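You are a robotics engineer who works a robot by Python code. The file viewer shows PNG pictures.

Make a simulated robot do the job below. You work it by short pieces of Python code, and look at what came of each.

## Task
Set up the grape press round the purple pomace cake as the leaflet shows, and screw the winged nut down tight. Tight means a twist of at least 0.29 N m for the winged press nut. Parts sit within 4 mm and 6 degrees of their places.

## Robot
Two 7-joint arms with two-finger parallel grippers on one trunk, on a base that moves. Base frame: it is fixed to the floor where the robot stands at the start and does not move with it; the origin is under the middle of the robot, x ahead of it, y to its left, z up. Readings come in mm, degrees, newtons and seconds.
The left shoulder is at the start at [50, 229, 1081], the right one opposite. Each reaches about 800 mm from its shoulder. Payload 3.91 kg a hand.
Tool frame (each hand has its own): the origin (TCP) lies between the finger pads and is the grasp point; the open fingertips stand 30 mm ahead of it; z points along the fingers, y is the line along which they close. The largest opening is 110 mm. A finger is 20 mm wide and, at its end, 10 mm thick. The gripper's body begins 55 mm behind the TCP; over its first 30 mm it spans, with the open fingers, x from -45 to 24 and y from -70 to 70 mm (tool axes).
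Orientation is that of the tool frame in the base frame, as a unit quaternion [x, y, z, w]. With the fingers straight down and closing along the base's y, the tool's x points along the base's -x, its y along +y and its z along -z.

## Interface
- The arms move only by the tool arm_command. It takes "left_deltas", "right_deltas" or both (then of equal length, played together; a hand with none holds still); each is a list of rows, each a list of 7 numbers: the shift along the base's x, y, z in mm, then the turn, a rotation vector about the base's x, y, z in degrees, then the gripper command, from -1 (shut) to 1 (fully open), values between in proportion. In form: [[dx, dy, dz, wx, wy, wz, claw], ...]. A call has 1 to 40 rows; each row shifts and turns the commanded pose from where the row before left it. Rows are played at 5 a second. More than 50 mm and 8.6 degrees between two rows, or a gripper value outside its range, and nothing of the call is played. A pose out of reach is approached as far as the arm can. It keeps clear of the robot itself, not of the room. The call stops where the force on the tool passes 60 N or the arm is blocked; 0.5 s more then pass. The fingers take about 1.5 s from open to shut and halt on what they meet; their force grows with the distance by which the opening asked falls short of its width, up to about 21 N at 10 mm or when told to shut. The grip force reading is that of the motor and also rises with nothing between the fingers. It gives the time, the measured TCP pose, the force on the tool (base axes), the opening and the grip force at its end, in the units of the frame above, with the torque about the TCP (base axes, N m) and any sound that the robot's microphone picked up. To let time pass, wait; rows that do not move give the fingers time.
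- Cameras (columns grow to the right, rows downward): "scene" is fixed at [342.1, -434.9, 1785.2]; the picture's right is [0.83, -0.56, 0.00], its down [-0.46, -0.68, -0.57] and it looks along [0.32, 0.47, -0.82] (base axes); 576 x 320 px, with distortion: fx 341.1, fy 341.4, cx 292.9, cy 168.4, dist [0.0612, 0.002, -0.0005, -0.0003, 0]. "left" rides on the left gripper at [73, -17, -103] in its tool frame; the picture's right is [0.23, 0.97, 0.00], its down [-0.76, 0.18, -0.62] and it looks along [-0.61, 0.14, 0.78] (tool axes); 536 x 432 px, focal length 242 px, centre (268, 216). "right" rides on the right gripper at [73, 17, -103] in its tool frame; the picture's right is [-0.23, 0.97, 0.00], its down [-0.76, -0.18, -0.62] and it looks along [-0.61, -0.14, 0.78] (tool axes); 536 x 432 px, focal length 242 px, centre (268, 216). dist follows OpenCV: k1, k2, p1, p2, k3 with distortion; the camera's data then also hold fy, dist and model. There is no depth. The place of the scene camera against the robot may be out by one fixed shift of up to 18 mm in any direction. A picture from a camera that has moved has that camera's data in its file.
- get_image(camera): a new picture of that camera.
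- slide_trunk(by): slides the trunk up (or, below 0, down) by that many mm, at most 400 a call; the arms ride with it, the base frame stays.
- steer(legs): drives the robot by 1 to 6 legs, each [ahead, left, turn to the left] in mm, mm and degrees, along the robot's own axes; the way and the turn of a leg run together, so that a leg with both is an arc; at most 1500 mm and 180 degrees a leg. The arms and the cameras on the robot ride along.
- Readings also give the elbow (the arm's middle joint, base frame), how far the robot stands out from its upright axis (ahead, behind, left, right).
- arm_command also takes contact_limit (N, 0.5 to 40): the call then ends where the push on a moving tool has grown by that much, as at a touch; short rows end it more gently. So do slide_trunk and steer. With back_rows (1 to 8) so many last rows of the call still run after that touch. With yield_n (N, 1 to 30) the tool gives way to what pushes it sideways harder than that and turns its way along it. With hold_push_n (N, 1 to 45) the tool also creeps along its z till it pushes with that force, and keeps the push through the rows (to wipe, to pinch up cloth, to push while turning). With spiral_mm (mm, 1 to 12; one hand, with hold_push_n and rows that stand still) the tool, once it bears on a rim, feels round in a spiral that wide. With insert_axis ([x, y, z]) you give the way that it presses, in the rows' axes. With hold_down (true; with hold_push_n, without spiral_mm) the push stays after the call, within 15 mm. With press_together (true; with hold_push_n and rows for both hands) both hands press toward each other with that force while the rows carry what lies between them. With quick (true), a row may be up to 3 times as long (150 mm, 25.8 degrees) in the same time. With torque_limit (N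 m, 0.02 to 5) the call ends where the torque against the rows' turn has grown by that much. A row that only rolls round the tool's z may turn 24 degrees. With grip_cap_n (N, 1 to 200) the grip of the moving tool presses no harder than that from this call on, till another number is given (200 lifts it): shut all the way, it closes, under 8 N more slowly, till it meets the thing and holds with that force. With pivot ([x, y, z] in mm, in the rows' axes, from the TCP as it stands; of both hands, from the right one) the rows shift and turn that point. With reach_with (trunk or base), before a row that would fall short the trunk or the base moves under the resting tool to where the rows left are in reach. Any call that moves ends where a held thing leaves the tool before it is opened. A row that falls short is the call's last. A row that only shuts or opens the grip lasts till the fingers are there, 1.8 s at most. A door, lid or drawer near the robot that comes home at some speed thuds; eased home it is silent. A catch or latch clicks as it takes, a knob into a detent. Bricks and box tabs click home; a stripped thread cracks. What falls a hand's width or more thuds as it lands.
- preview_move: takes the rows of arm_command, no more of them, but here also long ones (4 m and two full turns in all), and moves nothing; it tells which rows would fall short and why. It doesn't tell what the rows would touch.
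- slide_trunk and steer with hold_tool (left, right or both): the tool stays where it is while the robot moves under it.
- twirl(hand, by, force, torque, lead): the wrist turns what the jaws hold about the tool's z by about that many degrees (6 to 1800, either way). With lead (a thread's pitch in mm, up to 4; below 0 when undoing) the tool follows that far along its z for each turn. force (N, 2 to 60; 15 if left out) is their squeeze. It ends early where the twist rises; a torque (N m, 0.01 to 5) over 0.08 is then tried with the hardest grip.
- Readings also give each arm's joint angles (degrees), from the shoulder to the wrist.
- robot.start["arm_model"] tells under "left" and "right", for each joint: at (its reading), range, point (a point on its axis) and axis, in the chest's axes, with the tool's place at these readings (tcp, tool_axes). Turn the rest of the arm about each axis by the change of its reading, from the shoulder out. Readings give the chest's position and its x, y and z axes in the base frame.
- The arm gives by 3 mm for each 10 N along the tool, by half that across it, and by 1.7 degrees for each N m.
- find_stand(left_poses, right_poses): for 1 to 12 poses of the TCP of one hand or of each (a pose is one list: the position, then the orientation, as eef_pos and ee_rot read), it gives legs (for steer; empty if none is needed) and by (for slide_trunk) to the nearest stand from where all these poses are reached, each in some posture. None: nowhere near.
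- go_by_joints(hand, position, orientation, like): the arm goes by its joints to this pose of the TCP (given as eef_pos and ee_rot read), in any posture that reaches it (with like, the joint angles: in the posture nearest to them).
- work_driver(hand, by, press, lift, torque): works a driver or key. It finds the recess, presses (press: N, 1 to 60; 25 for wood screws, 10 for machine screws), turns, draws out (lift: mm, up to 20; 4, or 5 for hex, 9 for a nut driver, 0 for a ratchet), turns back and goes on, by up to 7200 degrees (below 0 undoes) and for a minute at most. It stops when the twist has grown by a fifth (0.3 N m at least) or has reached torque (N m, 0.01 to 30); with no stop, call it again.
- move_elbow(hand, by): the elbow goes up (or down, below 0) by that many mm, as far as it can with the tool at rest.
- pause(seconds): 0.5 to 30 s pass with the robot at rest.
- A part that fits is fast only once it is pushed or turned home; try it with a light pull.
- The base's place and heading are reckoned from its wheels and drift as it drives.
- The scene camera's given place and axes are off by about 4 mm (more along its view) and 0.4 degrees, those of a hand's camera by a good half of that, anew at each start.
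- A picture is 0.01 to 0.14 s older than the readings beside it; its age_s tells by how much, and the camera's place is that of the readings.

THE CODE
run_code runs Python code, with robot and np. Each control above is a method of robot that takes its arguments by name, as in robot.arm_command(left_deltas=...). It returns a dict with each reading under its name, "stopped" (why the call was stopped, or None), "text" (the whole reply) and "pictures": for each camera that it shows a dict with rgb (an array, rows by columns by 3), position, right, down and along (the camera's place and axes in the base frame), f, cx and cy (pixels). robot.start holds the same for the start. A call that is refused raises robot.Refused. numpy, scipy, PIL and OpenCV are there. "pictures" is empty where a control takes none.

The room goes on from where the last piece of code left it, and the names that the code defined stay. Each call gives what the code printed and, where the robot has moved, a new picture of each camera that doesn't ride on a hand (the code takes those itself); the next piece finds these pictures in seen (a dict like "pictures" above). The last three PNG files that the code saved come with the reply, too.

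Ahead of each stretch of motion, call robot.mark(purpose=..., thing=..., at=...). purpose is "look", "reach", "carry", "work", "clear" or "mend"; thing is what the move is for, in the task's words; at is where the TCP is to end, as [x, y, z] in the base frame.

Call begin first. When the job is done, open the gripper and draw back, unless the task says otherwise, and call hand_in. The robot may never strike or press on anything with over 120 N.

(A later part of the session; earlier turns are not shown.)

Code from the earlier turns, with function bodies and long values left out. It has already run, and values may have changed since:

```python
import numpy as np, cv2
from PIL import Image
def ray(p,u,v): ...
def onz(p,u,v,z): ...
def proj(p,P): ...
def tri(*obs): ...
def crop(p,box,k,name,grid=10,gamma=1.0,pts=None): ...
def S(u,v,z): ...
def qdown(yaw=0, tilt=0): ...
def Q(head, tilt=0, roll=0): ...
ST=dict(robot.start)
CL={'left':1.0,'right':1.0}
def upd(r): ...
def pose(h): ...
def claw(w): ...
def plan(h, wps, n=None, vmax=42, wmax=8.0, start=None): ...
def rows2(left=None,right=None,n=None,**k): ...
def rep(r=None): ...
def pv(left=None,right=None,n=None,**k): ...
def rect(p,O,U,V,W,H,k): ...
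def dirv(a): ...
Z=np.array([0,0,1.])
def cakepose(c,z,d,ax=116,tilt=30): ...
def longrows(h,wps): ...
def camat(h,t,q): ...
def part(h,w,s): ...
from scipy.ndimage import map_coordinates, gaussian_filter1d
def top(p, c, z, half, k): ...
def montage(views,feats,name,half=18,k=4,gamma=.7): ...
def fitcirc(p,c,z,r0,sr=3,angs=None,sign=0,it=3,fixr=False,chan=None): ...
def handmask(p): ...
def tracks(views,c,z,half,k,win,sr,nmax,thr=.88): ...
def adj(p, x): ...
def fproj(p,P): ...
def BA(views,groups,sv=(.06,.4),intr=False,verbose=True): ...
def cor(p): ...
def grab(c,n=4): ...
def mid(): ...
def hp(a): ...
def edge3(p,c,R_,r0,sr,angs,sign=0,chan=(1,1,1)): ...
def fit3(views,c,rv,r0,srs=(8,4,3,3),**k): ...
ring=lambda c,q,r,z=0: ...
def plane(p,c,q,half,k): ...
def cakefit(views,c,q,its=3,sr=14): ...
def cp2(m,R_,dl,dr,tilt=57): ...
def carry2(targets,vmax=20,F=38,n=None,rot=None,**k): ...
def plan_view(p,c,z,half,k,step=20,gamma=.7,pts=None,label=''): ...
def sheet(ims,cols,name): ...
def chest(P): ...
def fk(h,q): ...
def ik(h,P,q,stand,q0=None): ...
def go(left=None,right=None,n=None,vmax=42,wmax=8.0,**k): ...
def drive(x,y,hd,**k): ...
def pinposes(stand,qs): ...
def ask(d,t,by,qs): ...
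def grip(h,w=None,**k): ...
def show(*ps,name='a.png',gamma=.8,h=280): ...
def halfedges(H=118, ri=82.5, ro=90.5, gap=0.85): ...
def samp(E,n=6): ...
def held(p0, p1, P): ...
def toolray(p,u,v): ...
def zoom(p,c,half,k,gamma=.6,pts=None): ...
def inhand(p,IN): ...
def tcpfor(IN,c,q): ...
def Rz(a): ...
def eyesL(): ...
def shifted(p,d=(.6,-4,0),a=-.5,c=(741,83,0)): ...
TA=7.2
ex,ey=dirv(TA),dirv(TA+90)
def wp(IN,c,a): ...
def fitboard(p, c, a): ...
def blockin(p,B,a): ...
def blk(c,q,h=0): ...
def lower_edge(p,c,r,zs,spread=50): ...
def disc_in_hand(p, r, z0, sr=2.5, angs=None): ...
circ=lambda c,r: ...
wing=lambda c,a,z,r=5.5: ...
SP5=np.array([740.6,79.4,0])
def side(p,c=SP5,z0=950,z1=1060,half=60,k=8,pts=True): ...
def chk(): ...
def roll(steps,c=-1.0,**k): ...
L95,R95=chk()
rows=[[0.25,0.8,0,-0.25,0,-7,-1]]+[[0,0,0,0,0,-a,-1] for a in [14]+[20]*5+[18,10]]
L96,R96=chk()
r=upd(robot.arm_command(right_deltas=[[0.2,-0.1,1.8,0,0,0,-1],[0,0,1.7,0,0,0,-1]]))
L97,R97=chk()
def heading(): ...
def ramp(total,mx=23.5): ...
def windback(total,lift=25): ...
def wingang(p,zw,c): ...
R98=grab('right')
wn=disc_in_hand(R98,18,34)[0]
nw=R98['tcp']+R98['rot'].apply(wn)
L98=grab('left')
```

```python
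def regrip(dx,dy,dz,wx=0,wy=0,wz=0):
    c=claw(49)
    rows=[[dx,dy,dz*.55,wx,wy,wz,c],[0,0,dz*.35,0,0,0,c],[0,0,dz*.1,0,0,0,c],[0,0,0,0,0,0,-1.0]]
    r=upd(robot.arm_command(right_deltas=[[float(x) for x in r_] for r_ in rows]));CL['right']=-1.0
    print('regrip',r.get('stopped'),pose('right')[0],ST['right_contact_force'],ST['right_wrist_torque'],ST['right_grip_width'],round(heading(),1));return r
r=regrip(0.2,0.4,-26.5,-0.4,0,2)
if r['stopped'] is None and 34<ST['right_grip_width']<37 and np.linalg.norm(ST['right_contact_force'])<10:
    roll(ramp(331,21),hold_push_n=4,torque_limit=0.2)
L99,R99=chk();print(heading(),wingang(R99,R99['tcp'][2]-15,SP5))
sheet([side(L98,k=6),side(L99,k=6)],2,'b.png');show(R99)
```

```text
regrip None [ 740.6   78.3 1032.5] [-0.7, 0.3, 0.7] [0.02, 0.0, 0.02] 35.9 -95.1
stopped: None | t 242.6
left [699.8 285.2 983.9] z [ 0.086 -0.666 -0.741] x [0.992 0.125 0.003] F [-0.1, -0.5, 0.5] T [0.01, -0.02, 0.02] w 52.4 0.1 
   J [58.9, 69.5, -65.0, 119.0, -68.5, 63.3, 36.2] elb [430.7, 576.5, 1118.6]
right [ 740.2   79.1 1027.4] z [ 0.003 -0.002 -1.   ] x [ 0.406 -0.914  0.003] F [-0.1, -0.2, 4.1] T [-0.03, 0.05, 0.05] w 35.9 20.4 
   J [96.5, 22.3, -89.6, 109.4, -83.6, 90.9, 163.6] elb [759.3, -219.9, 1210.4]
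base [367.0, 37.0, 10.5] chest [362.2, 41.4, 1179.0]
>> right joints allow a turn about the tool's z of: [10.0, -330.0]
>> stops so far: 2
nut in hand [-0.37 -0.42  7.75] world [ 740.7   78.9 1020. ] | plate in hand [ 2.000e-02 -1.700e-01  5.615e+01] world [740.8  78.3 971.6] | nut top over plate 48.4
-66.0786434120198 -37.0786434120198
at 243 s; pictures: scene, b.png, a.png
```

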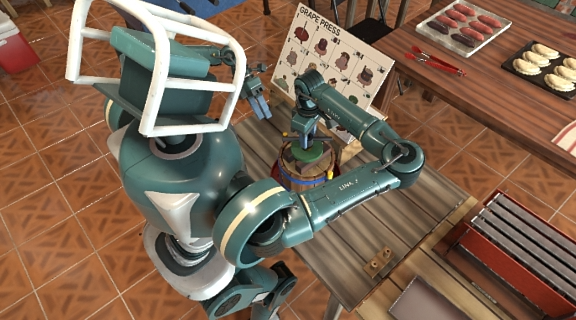

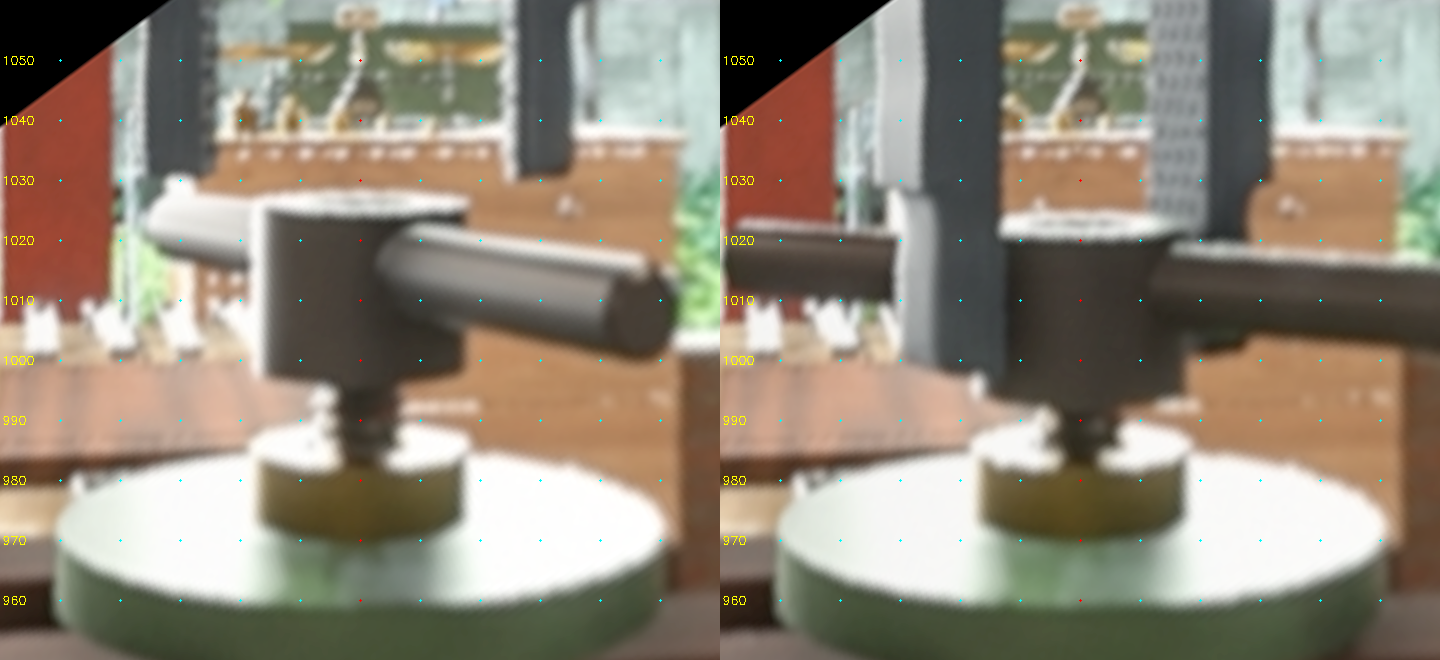

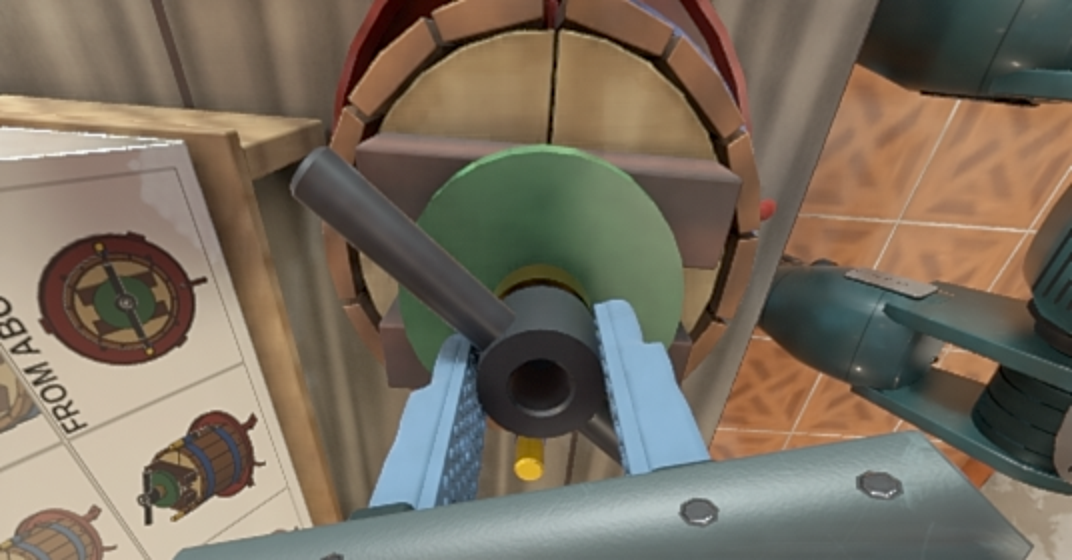

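```python
NT=1022.1
def stroke(back,fwd,mx=21,lim=0.2):
    global NT
    r=windback(back,26)
    R=grab('right');q=disc_in_hand(R,18,34)[2];zt=R['tcp'][2]-NT
    w=fitcirc(q,(0,0),-zt,18,2.5);off=R['rot'].apply([w[0][0],-w[0][1]+0.25,0]);wa=wingang(R,NT-7.5,R['tcp']+off);zt_=R['rot'].apply([0,0,1])
    print('offset',off.round(2),'zt',round(zt,1),'heading',round(heading(),1),'wing',round(wa,1))
    if r['stopped'] or abs(wa-heading())>37 or np.linalg.norm(off)>2.5: print('ABORT');return
    r=regrip(off[0]*.7,off[1]*.7,-(zt-6.8),-np.degrees(zt_[1])*.5,np.degrees(zt_[0])*.5)
    if r['stopped'] is None and 34<ST['right_grip_width']<37 and np.linalg.norm(ST['right_contact_force'])<10:
        r=roll(ramp(fwd,mx),hold_push_n=4,torque_limit=lim)
        if r['stopped'] is None: NT-=fwd/90
stroke(240,240)
L100,R100=chk();print(heading(),wingang(R100,R100['tcp'][2]-15,SP5))
sheet([side(L99,k=6),side(L100,k=6)],2,'b.png')
```

```text
stopped: None | t 246.7
left [700.  285.2 983.8] z [ 0.086 -0.666 -0.741] x [0.992 0.125 0.003] F [-0.3, -0.3, 0.4] T [0.02, 0.01, 0.02] w 52.4 0.1 
   J [58.7, 69.4, -65.1, 118.9, -68.7, 63.1, 36.0] elb [433.8, 574.9, 1124.5]
right [ 741.2   79.7 1051.4] z [-0.    -0.002 -1.   ] x [-0.994  0.108 -0.   ] F [0.6, -0.2, 0.6] T [-0.01, 0.01, -0.02] w 48.7 0.1 
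   J [90.2, 21.6, -79.0, 108.9, -86.1, 100.5, -75.7] elb [764.1, -216.0, 1186.5]
base [367.0, 37.0, 10.5] chest [364.2, 41.4, 1181.6]
>> right joints allow a turn about the tool's z of: [250.0, -90.0]
>> stops so far: 2
offset [-1.15  1.68 -0.  ] zt 29.4 heading 173.9 wing 148.4
regrip None [ 739.8   80.5 1029.3] [-0.8, -1.5, -0.2] [0.06, 0.1, 0.07] 35.6 173.8
stopped: None | t 251.2
left [700.2 285.  983.8] z [ 0.085 -0.666 -0.741] x [0.992 0.126 0.   ] F [0.5, 0.4, 0.2] T [0.0, -0.02, 0.0] w 52.4 0.0 
   J [58.7, 69.4, -65.1, 118.9, -68.7, 63.1, 36.0] elb [433.8, 574.9, 1124.5]
right [ 739.8   79.1 1025.8] z [ 0.004 -0.005 -1.   ] x [ 0.404 -0.915  0.006] F [2.6, -2.6, 2.5] T [0.03, 0.06, 0.09] w 35.6 21.4 
   J [87.9, 21.7, -81.3, 109.6, -89.4, 98.5, 164.4] elb [762.7, -217.3, 1174.9]
base [367.0, 37.0, 10.5] chest [364.4, 41.0, 1181.6]
>> right joints allow a turn about the tool's z of: [0.0, -330.0]
>> stops so far: 2
nut in hand [-0.68 -0.3   7.75] world [ 740.2   79.7 1018.3] | plate in hand [-0.28 -0.18 53.57] world [740.4  79.1 972.5] | nut top over plate 45.8
-66.19410609425552 -92.69410609425552
at 251 s; pictures: scene, b.png
```

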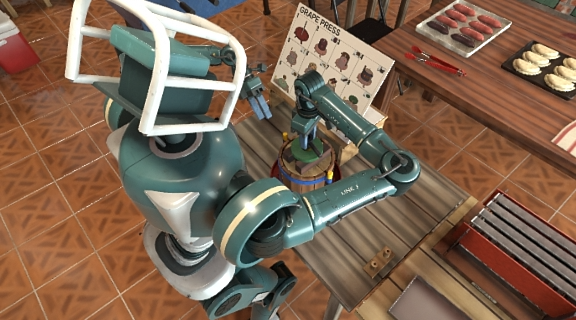

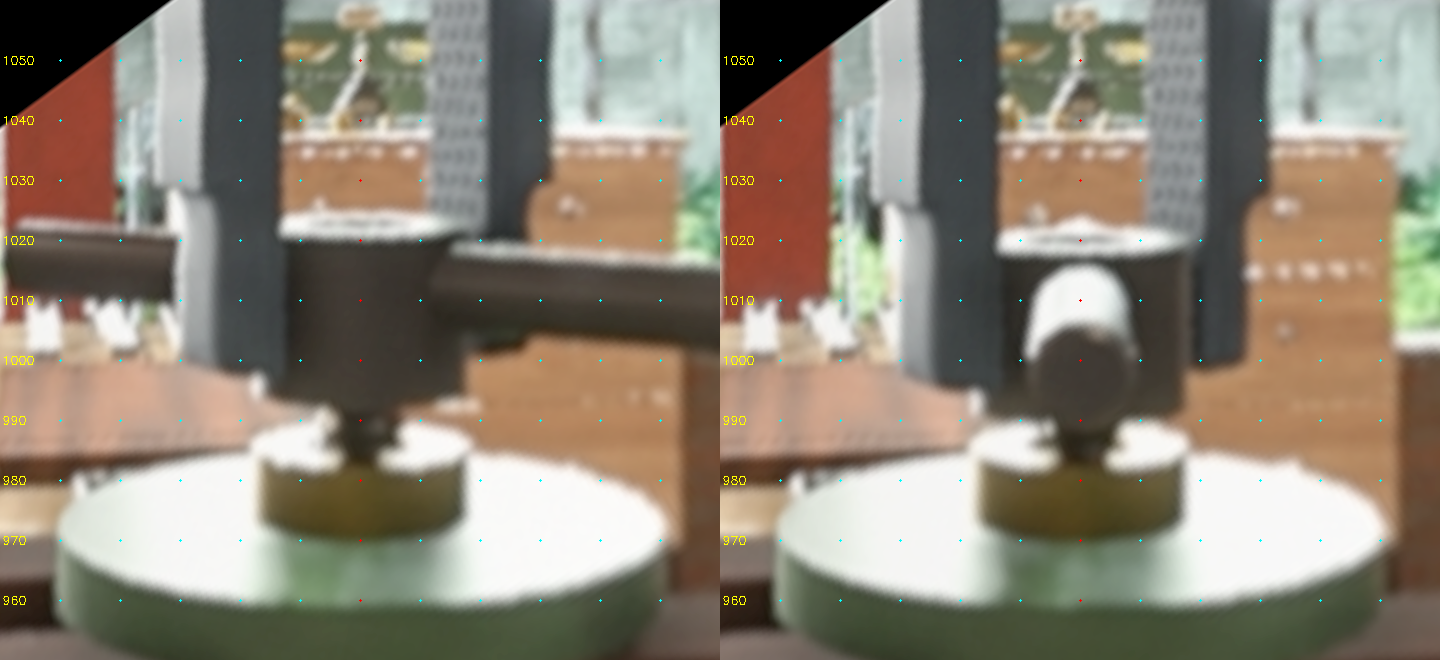

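```python
c=claw(49)
t=robot.preview_move(right_deltas=[[0,0,26,0,0,12,c]]+[[0,0,0,0,0,319/8,c]]*8+[[0,0,-26,0,0,0,c]]+[[0,0,0,0,0,-331/8,-1]]*8)['text'];print(t)
if t.startswith('every row'):
    stroke(331,331)
L101,R101=chk();print(heading(),wingang(R101,R101['tcp'][2]-15,SP5))
sheet([side(L100,k=6),side(L101,k=6)],2,'b.png')
```

```text
every row is in reach
stopped: None | t 255.4
left [700.  285.2 983.8] z [ 0.085 -0.666 -0.741] x [0.992 0.126 0.   ] F [-0.7, 0.3, 0.6] T [0.0, 0.02, -0.02] w 52.4 0.0 
   J [58.7, 69.4, -65.1, 118.9, -68.7, 63.1, 36.0] elb [433.8, 574.9, 1124.5]
right [ 740.2   79.6 1052.1] z [-0.003  0.    -1.   ] x [-0.086 -0.996  0.   ] F [-0.4, 0.6, 0.4] T [0.0, 0.01, -0.01] w 48.8 0.0 
   J [88.9, 21.1, -77.8, 108.8, -86.9, 101.5, -166.8] elb [762.5, -214.4, 1179.5]
base [367.0, 37.0, 10.5] chest [364.3, 41.4, 1181.5]
>> right joints allow a turn about the tool's z of: [340.0, 0.0]
>> stops so far: 2
offset [ 0.93 -0.44 -0.  ] zt 32.4 heading -95.0 wing -93.0
regrip None [ 740.1   80.6 1022.5] [-0.3, 0.1, -0.7] [0.04, 0.08, 0.0] 35.7 -94.9
stopped: None | t 260.7
left [700.  285.2 983.8] z [ 0.086 -0.666 -0.741] x [0.992 0.125 0.003] F [-0.7, 0.0, 0.1] T [0.01, -0.02, -0.01] w 52.4 0.0 
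   J [58.7, 69.4, -65.1, 118.9, -68.7, 63.1, 36.0] elb [433.8, 574.9, 1124.5]
right [ 739.6   80.8 1020.8] z [ 0.002 -0.004 -1.   ] x [ 0.408 -0.913  0.004] F [0.8, 0.2, 2.2] T [-0.03, -0.05, 0.04] w 35.6 20.7 
   J [83.7, 21.0, -77.9, 109.6, -92.5, 101.5, 164.1] elb [758.4, -212.7, 1153.7]
base [367.0, 37.0, 10.5] chest [364.2, 41.4, 1181.5]
>> right joints allow a turn about the tool's z of: [10.0, -330.0]
>> stops so far: 2
nut in hand [ 0.85 -0.34  5.77] world [ 740.7   79.5 1015.5] | plate in hand [ 1.13 -0.12 47.97] world [740.8  79.  973.3] | nut top over plate 42.2
-65.94246782154217 -64.94246782154217
at 261 s; pictures: scene, b.png
```

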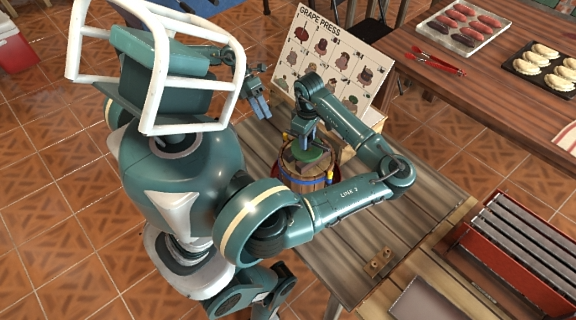

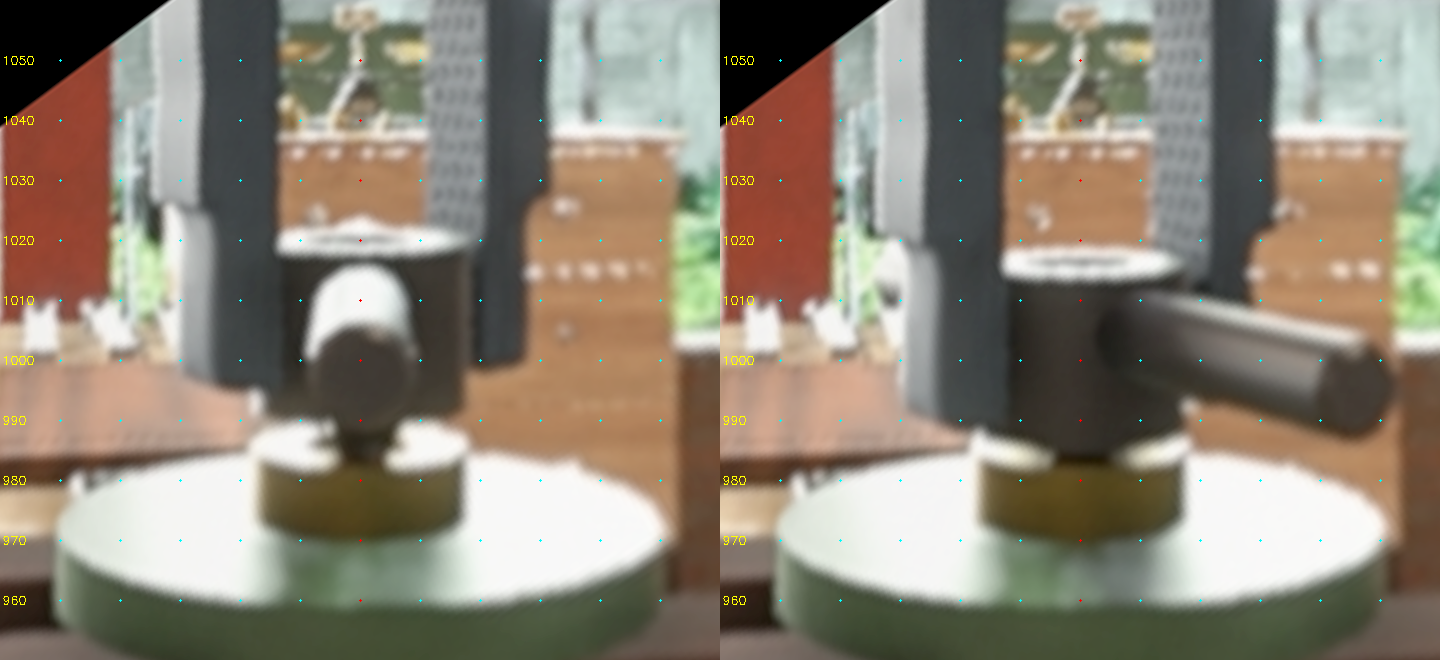

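```python
t=robot.preview_move(right_deltas=[[0,0,28,0,0,12,c]]+[[0,0,0,0,0,319/8,c]]*8+[[0,0,-26,0,0,0,c]]+[[0,0,0,0,0,-331/8,-1]]*8)['text'];print(t,NT)
_wb=windback
def windback(total,lift=26): return _wb(total,28.5)
if t.startswith('every row'):
    stroke(331,190,mx=18,lim=0.16)
L102,R102=chk();print(heading(),wingang(R102,R102['tcp'][2]-15,SP5))
sheet([side(L101,k=6),side(L102,k=6)],2,'b.png')
```

```text
every row is in reach 1015.7555555555556
stopped: None | t 264.9
left [700.  285.2 983.8] z [ 0.086 -0.666 -0.741] x [0.992 0.125 0.003] F [-0.5, 0.4, -0.6] T [-0.04, -0.01, -0.02] w 52.4 0.1 
   J [58.8, 69.5, -65.1, 118.9, -68.6, 63.2, 36.1] elb [426.5, 577.6, 1120.9]
right [ 739.7   79.6 1047.2] z [-0.003 -0.003 -1.   ] x [-0.086 -0.996  0.003] F [0.6, -0.5, 0.0] T [-0.01, -0.01, 0.0] w 48.9 0.1 
   J [89.0, 21.1, -78.3, 108.8, -87.1, 101.3, -166.9] elb [761.7, -212.8, 1180.1]
base [367.0, 37.0, 10.5] chest [363.0, 41.1, 1179.5]
>> right joints allow a turn about the tool's z of: [340.0, 0.0]
>> stops so far: 2
offset [ 0.56 -0.83  0.  ] zt 31.9 heading -94.9 wing -64.9
regrip None [ 740.3   79.2 1022.9] [-0.7, 0.3, 0.3] [-0.06, -0.08, 0.03] 35.9 -95.1
stopped: None | t 269.5
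left [699.8 285.5 983.8] z [ 0.086 -0.666 -0.741] x [0.992 0.125 0.003] F [0.0, 0.1, 0.2] T [-0.01, 0.0, 0.03] w 52.4 0.2 
   J [58.8, 69.5, -65.1, 118.9, -68.6, 63.2, 36.1] elb [431.6, 578.4, 1123.4]
right [ 740.9   81.2 1019. ] z [ 0.  0. -1.] x [0.257 0.967 0.   ] F [0.7, 3.1, 4.4] T [-0.08, 0.05, 0.08] w 35.9 21.2 
   J [85.0, 21.4, -79.2, 109.4, -91.3, 99.9, 22.6] elb [762.5, -216.2, 1158.7]
base [367.0, 37.0, 10.5] chest [362.8, 41.4, 1179.5]
>> right joints allow a turn about the tool's z of: [150.0, -190.0]
>> stops so far: 2
nut in hand [-0.28 -0.37  7.25] world [ 740.7   80.4 1012.1] | plate in hand [-0.75 -0.05 47.35] world [740.8  79.8 972. ] | nut top over plate 40.1
75.15989617918369 105.65989617918369
at 269 s; pictures: scene, b.png
```

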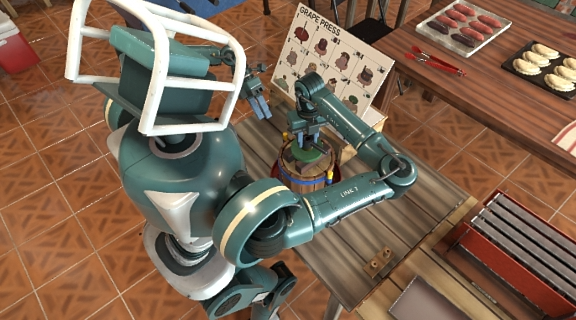

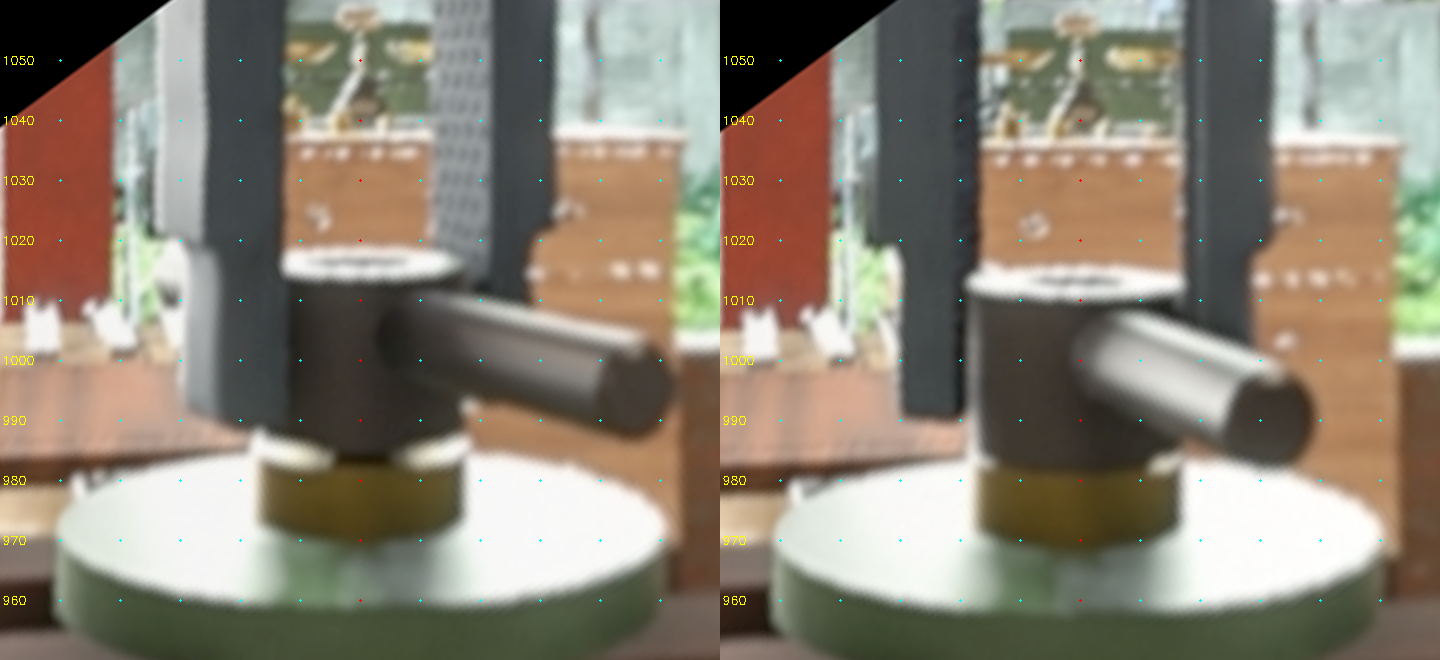

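```python
r=upd(robot.arm_command(right_deltas=[[0.1,0.3,0,0,0,-7,-1]]+[[0,0,0,0,0,-7,-1]]*19,hold_push_n=3,torque_limit=0.16));rep(r)
L103,R103=chk();print(heading(),wingang(R103,R103['tcp'][2]-15,SP5))
sheet([side(L102,k=6),side(L103,k=6)],2,'b.png');show(R103)
```

```text
stopped: stopped in row 7 (right hand): the torque grew by the amount asked; the commanded pose is now the measured one | t 271.2
left [699.9 285.1 983.9] z [ 0.086 -0.666 -0.741] x [0.992 0.125 0.003] F [0.4, -0.2, 0.5] T [0.02, 0.0, 0.02] w 52.4 0.1 
   J [58.8, 69.5, -65.1, 118.9, -68.6, 63.2, 36.1] elb [432.7, 576.9, 1121.7]
right [ 739.5   80.  1018.4] z [ 0.004  0.001 -1.   ] x [0.738 0.675 0.004] F [-1.0, -0.5, 0.0] T [0.03, 0.01, -0.11] w 35.5 21.0 
   J [84.7, 21.5, -78.9, 109.8, -91.8, 100.1, 55.5] elb [760.2, -215.9, 1158.2]
base [367.0, 37.0, 10.5] chest [362.9, 41.0, 1179.5]
>> right joints allow a turn about the tool's z of: [110.0, -220.0]
>> stops so far: 2
>> stopped in row 7 (right hand): the torque grew by the amount asked; the commanded pose is now the measured one
nut in hand [ 0.6  -0.43  7.12] world [ 740.4   79.8 1011.9] | plate in hand [ 0.41  0.11 46.78] world [740.7  79.3 972.3] | nut top over plate 39.7
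42.465027916657725 77.96502791665773
at 271 s; pictures: scene, b.png, a.png
```

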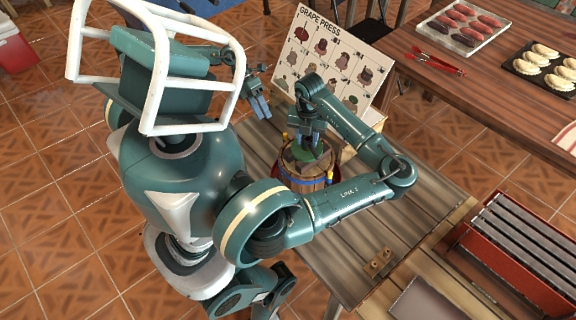

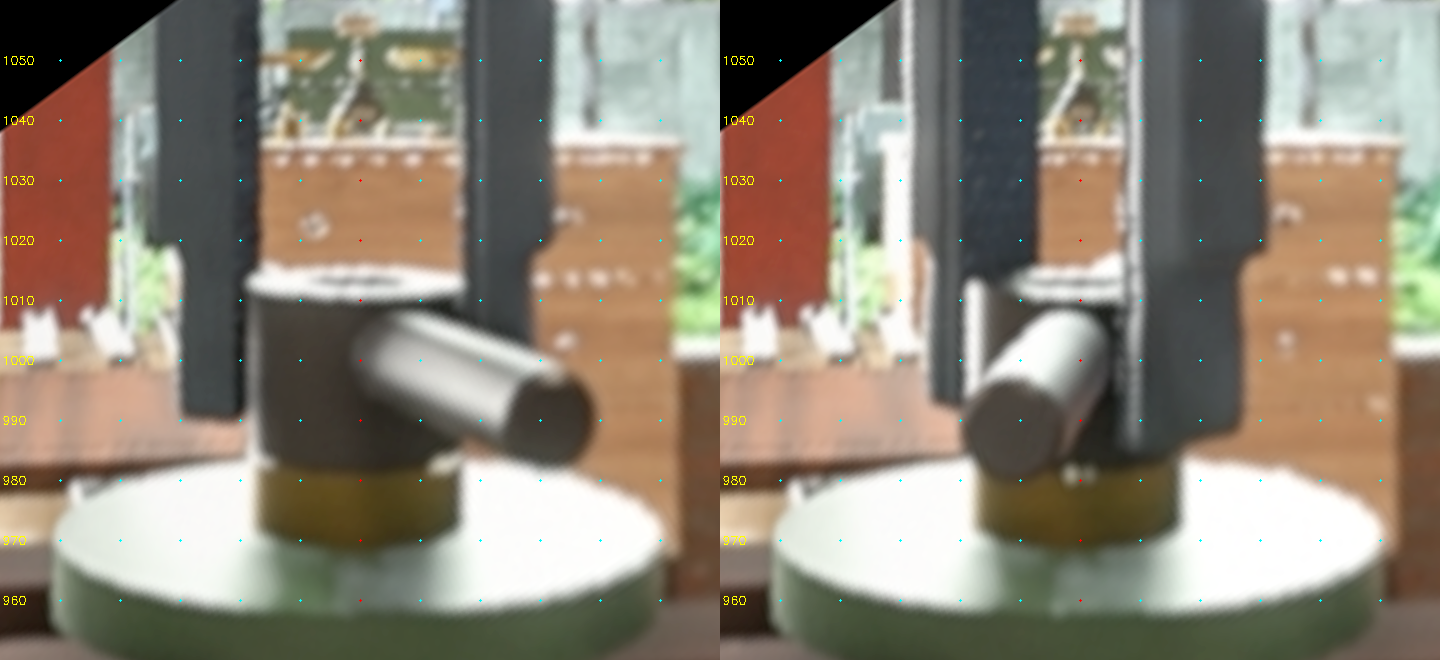

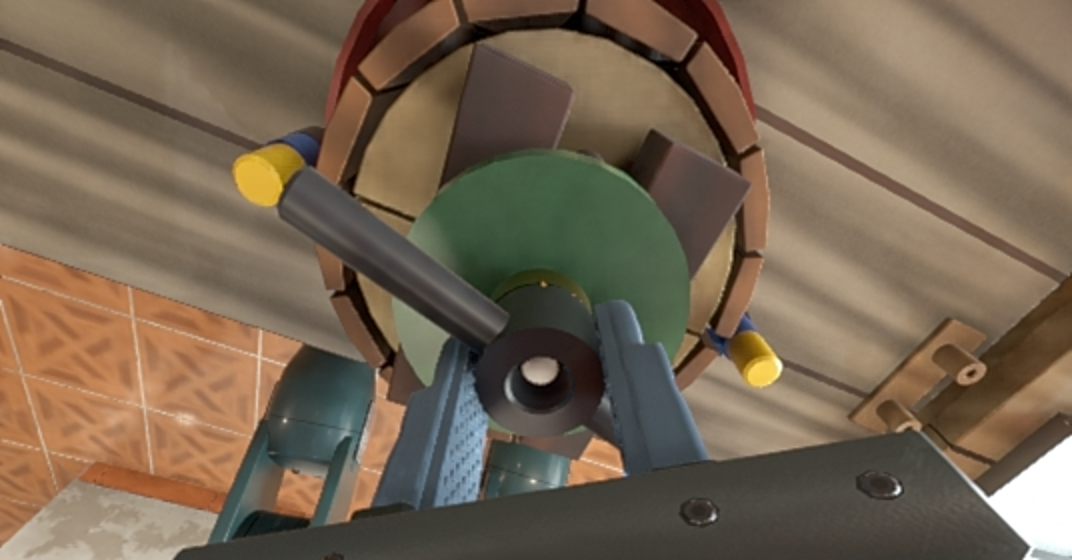

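```python
for i in range(4):
    r=upd(robot.arm_command(right_deltas=[[0,0,0,0,0,-0.7,-1]]*2))
    R=grab('right');T=ST['right_wrist_torque']
    print(i,r['stopped'],T,ST['right_contact_force'],round(heading(),1),round(wingang(R,R['tcp'][2]-15,SP5),1),ST['right_grip_width'],[l for l in r['text'].split('\n') if 'sound' in l or 'heard' in l])
    if T[2]>0.42: break
R104=R;show(R103,R104)
```

```text
0 None [0.01, -0.04, 0.13] [1.7, -2.5, -0.3] 41.5 77.5 35.5 []
1 None [0.0, 0.02, 0.19] [0.5, -0.1, -0.1] 40.2 75.7 35.5 []
2 None [0.03, -0.02, 0.16] [-0.2, 0.1, 0.0] 39.2 75.7 35.5 []
3 None [-0.01, -0.07, 0.17] [0.1, -0.4, -1.4] 37.6 75.6 35.3 []
at 274 s; pictures: scene, a.png
```

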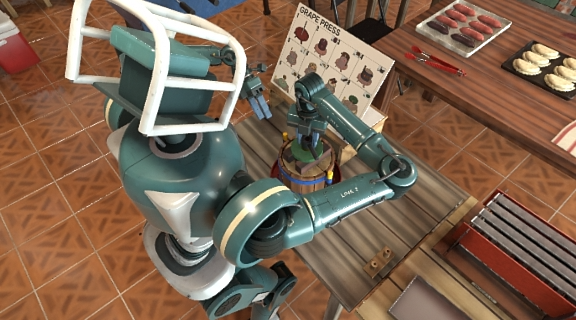

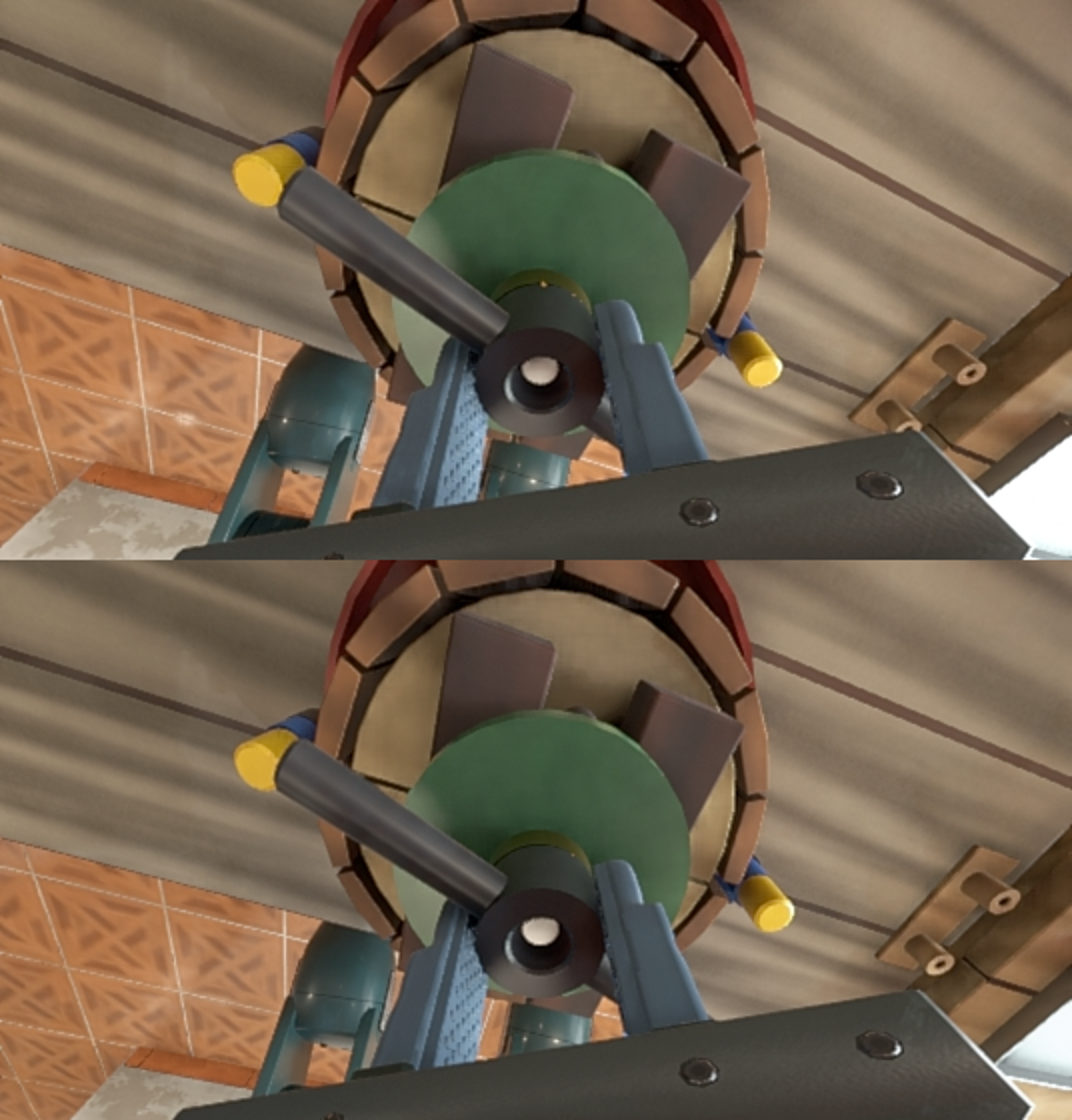

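```python
for i in range(10):
    st=1.1 if ST['right_wrist_torque'][2]<0.27 else 0.6
    r=upd(robot.arm_command(right_deltas=[[0,0,0,0,0,-st,-1]]*2))
    R=grab('right');T=ST['right_wrist_torque']
    print(i,r['stopped'],T,ST['right_contact_force'],round(heading(),1),round(wingang(R,R['tcp'][2]-15,R['tcp']),1),ST['right_grip_width'],[l for l in r['text'].split('\n') if not l.startswith(('left','right','clock','trunk travel','robot x','stands out','chest ','stops so'))])
    if T[2]>0.42 or r['stopped']: break
R105=R;show(R104,R105)
L105=grab('left');sheet([side(L103,k=6),side(L105,k=6)],2,'b.png')
```

```text
0 None [0.03, -0.01, 0.26] [0.1, 0.2, 0.5] 35.5 73.5 35.2 []
1 None [0.02, 0.01, 0.32] [0.2, 0.1, -0.6] 33.6 72.1 35.2 []
2 None [0.03, -0.02, 0.31] [-0.7, -2.6, 0.6] 32.4 70.4 35.2 []
3 None [-0.02, -0.02, 0.43] [-1.5, -3.5, 0.6] 31.3 69.8 34.9 []
at 276 s; pictures: scene, a.png, b.png
```

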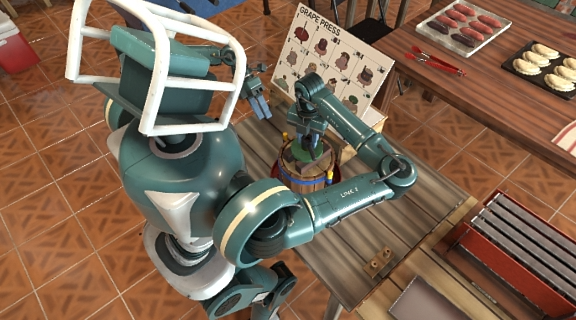

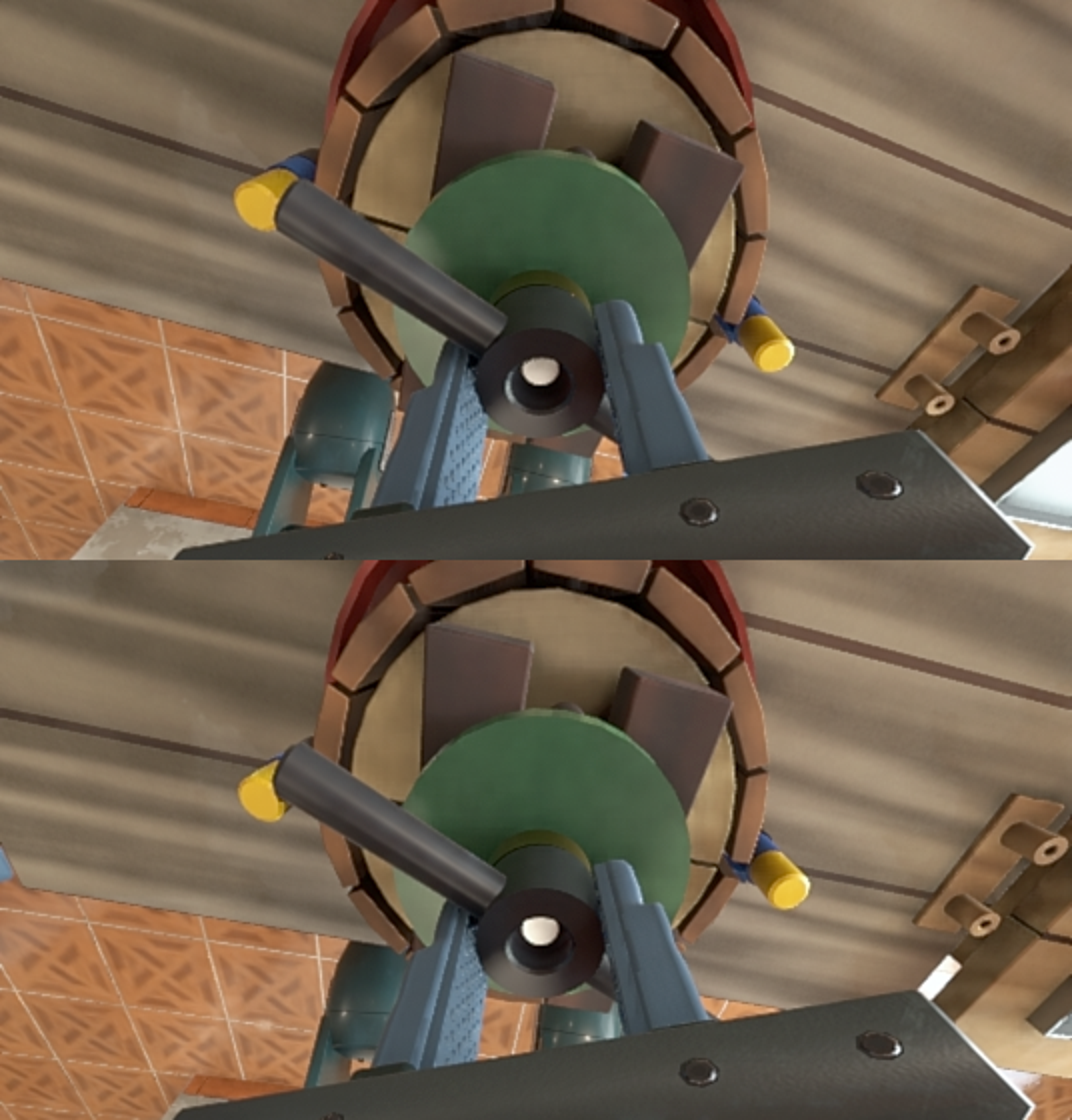

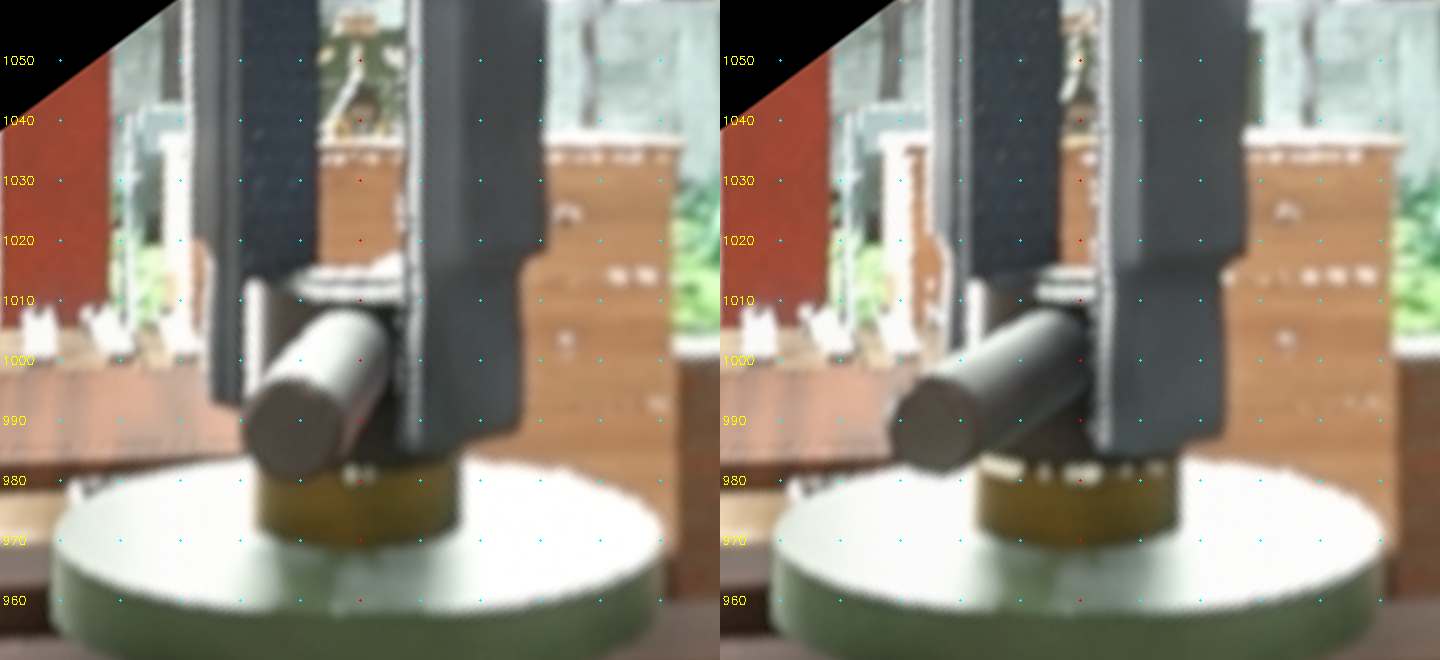

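```python
r=upd(robot.arm_command(right_deltas=[[0,0,0,0,0,-0.7,-1]]*3));rep(r)
Ts=[]
for i in range(3):
    r=upd(robot.pause(seconds=0.5));Ts.append(ST['right_wrist_torque'])
print(Ts)
R106=grab('right');print(heading(),wingang(R106,R106['tcp'][2]-15,R106['tcp']))
```

```text
stopped: None | t 277.0
left [699.9 285.  983.9] z [ 0.086 -0.666 -0.741] x [0.992 0.125 0.003] F [0.4, 0.2, 0.4] T [0.0, 0.02, 0.02] w 52.4 0.1 
   J [58.8, 69.5, -65.1, 118.9, -68.6, 63.2, 36.1] elb [431.7, 576.3, 1122.2]
right [ 739.7   80.2 1018.3] z [ 0.001 -0.002 -1.   ] x [ 0.874  0.486 -0.001] F [-0.9, -3.8, -0.5] T [0.03, 0.0, 0.49] w 34.9 21.3 
   J [84.5, 21.3, -78.9, 109.6, -91.8, 100.3, 68.9] elb [762.9, -217.4, 1157.9]
base [367.0, 37.0, 10.5] chest [362.8, 40.7, 1179.5]
>> right joints allow a turn about the tool's z of: [100.0, -240.0]
>> stops so far: 2
[[-0.01, 0.01, 0.43], [-0.01, 0.0, 0.39], [0.02, -0.05, 0.34]]
28.746542753662478 67.24654275366248
at 278 s; pictures: scene
```

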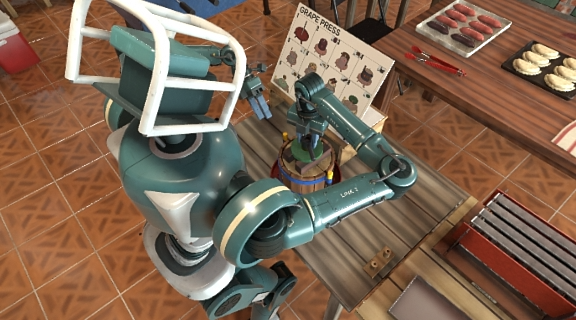

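```python
pr,qr=pose('right')
robot.mark(purpose='clear',thing='winged press nut',at=[745.,-150.,1040.])
c=claw(56)
r=upd(robot.arm_command(right_deltas=[[0,0,0,0,0,0,c],[0,0,10,0,0,0,c],[0,0,22,0,0,0,c],[0,-4,22,0,0,-4,c],[0,-8,10,0,0,-6,c]]));CL['right']=c;rep(r)
R107=grab('right');L107=grab('left')
wn=disc_in_hand(R107,18,70)[0];nw=R107['tcp']+R107['rot'].apply(wn)
w=disc_in_hand(R107,50,110)[0];pw=R107['tcp']+R107['rot'].apply(w)
print('nut',nw,'plate',pw,'wing',wingang(R107,1005,nw))
print('boards',fitcirc(R107,SP5,923.5,79,3),'rim',fitcirc(R107,SP5,927,91,3))
pts=np.vstack([blk(nw*[1,1,0]+30*ey+961*Z,Rz(TA)),blk(nw*[1,1,0]-30*ey+961*Z,Rz(TA))])
Image.fromarray(plan_view(R107,SP5,961,120,4,pts=pts)).save('b.png')
show(L107,R107)
Image.fromarray(side(L107,z0=780,z1=1040,half=130,k=4)).save('c.png')
```

```text
stopped: None | t 280.2
left [700.  285.3 983.8] z [ 0.085 -0.666 -0.741] x [0.992 0.126 0.   ] F [0.0, -0.1, 0.2] T [0.0, 0.02, -0.04] w 52.4 0.0 
   J [58.8, 69.5, -65.0, 118.9, -68.6, 63.2, 36.1] elb [432.0, 576.5, 1123.3]
right [ 740.4   68.  1084. ] z [ 0.004  0.001 -1.   ] x [0.949 0.314 0.004] F [0.6, 0.1, 0.3] T [0.03, -0.01, 0.03] w 56.3 0.0 
   J [97.2, 23.7, -80.3, 109.2, -79.7, 99.6, 78.9] elb [759.6, -225.8, 1220.6]
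base [367.0, 37.0, 10.5] chest [363.0, 41.1, 1179.0]
>> right joints allow a turn about the tool's z of: [90.0, -250.0]
>> stops so far: 2
nut [ 743.88818221   66.68045537 1012.4220003 ] plate [741.75661745  70.56025678 972.41367526] wing 75.32440668901694
boards (array([741.22,  79.26, 923.5 ]), 78.32, 0.27, 69) rim (array([741.02,  80.44, 927.  ]), 90.81, 0.32, 59)
at 280 s; pictures: scene, b.png, a.png, c.png
```

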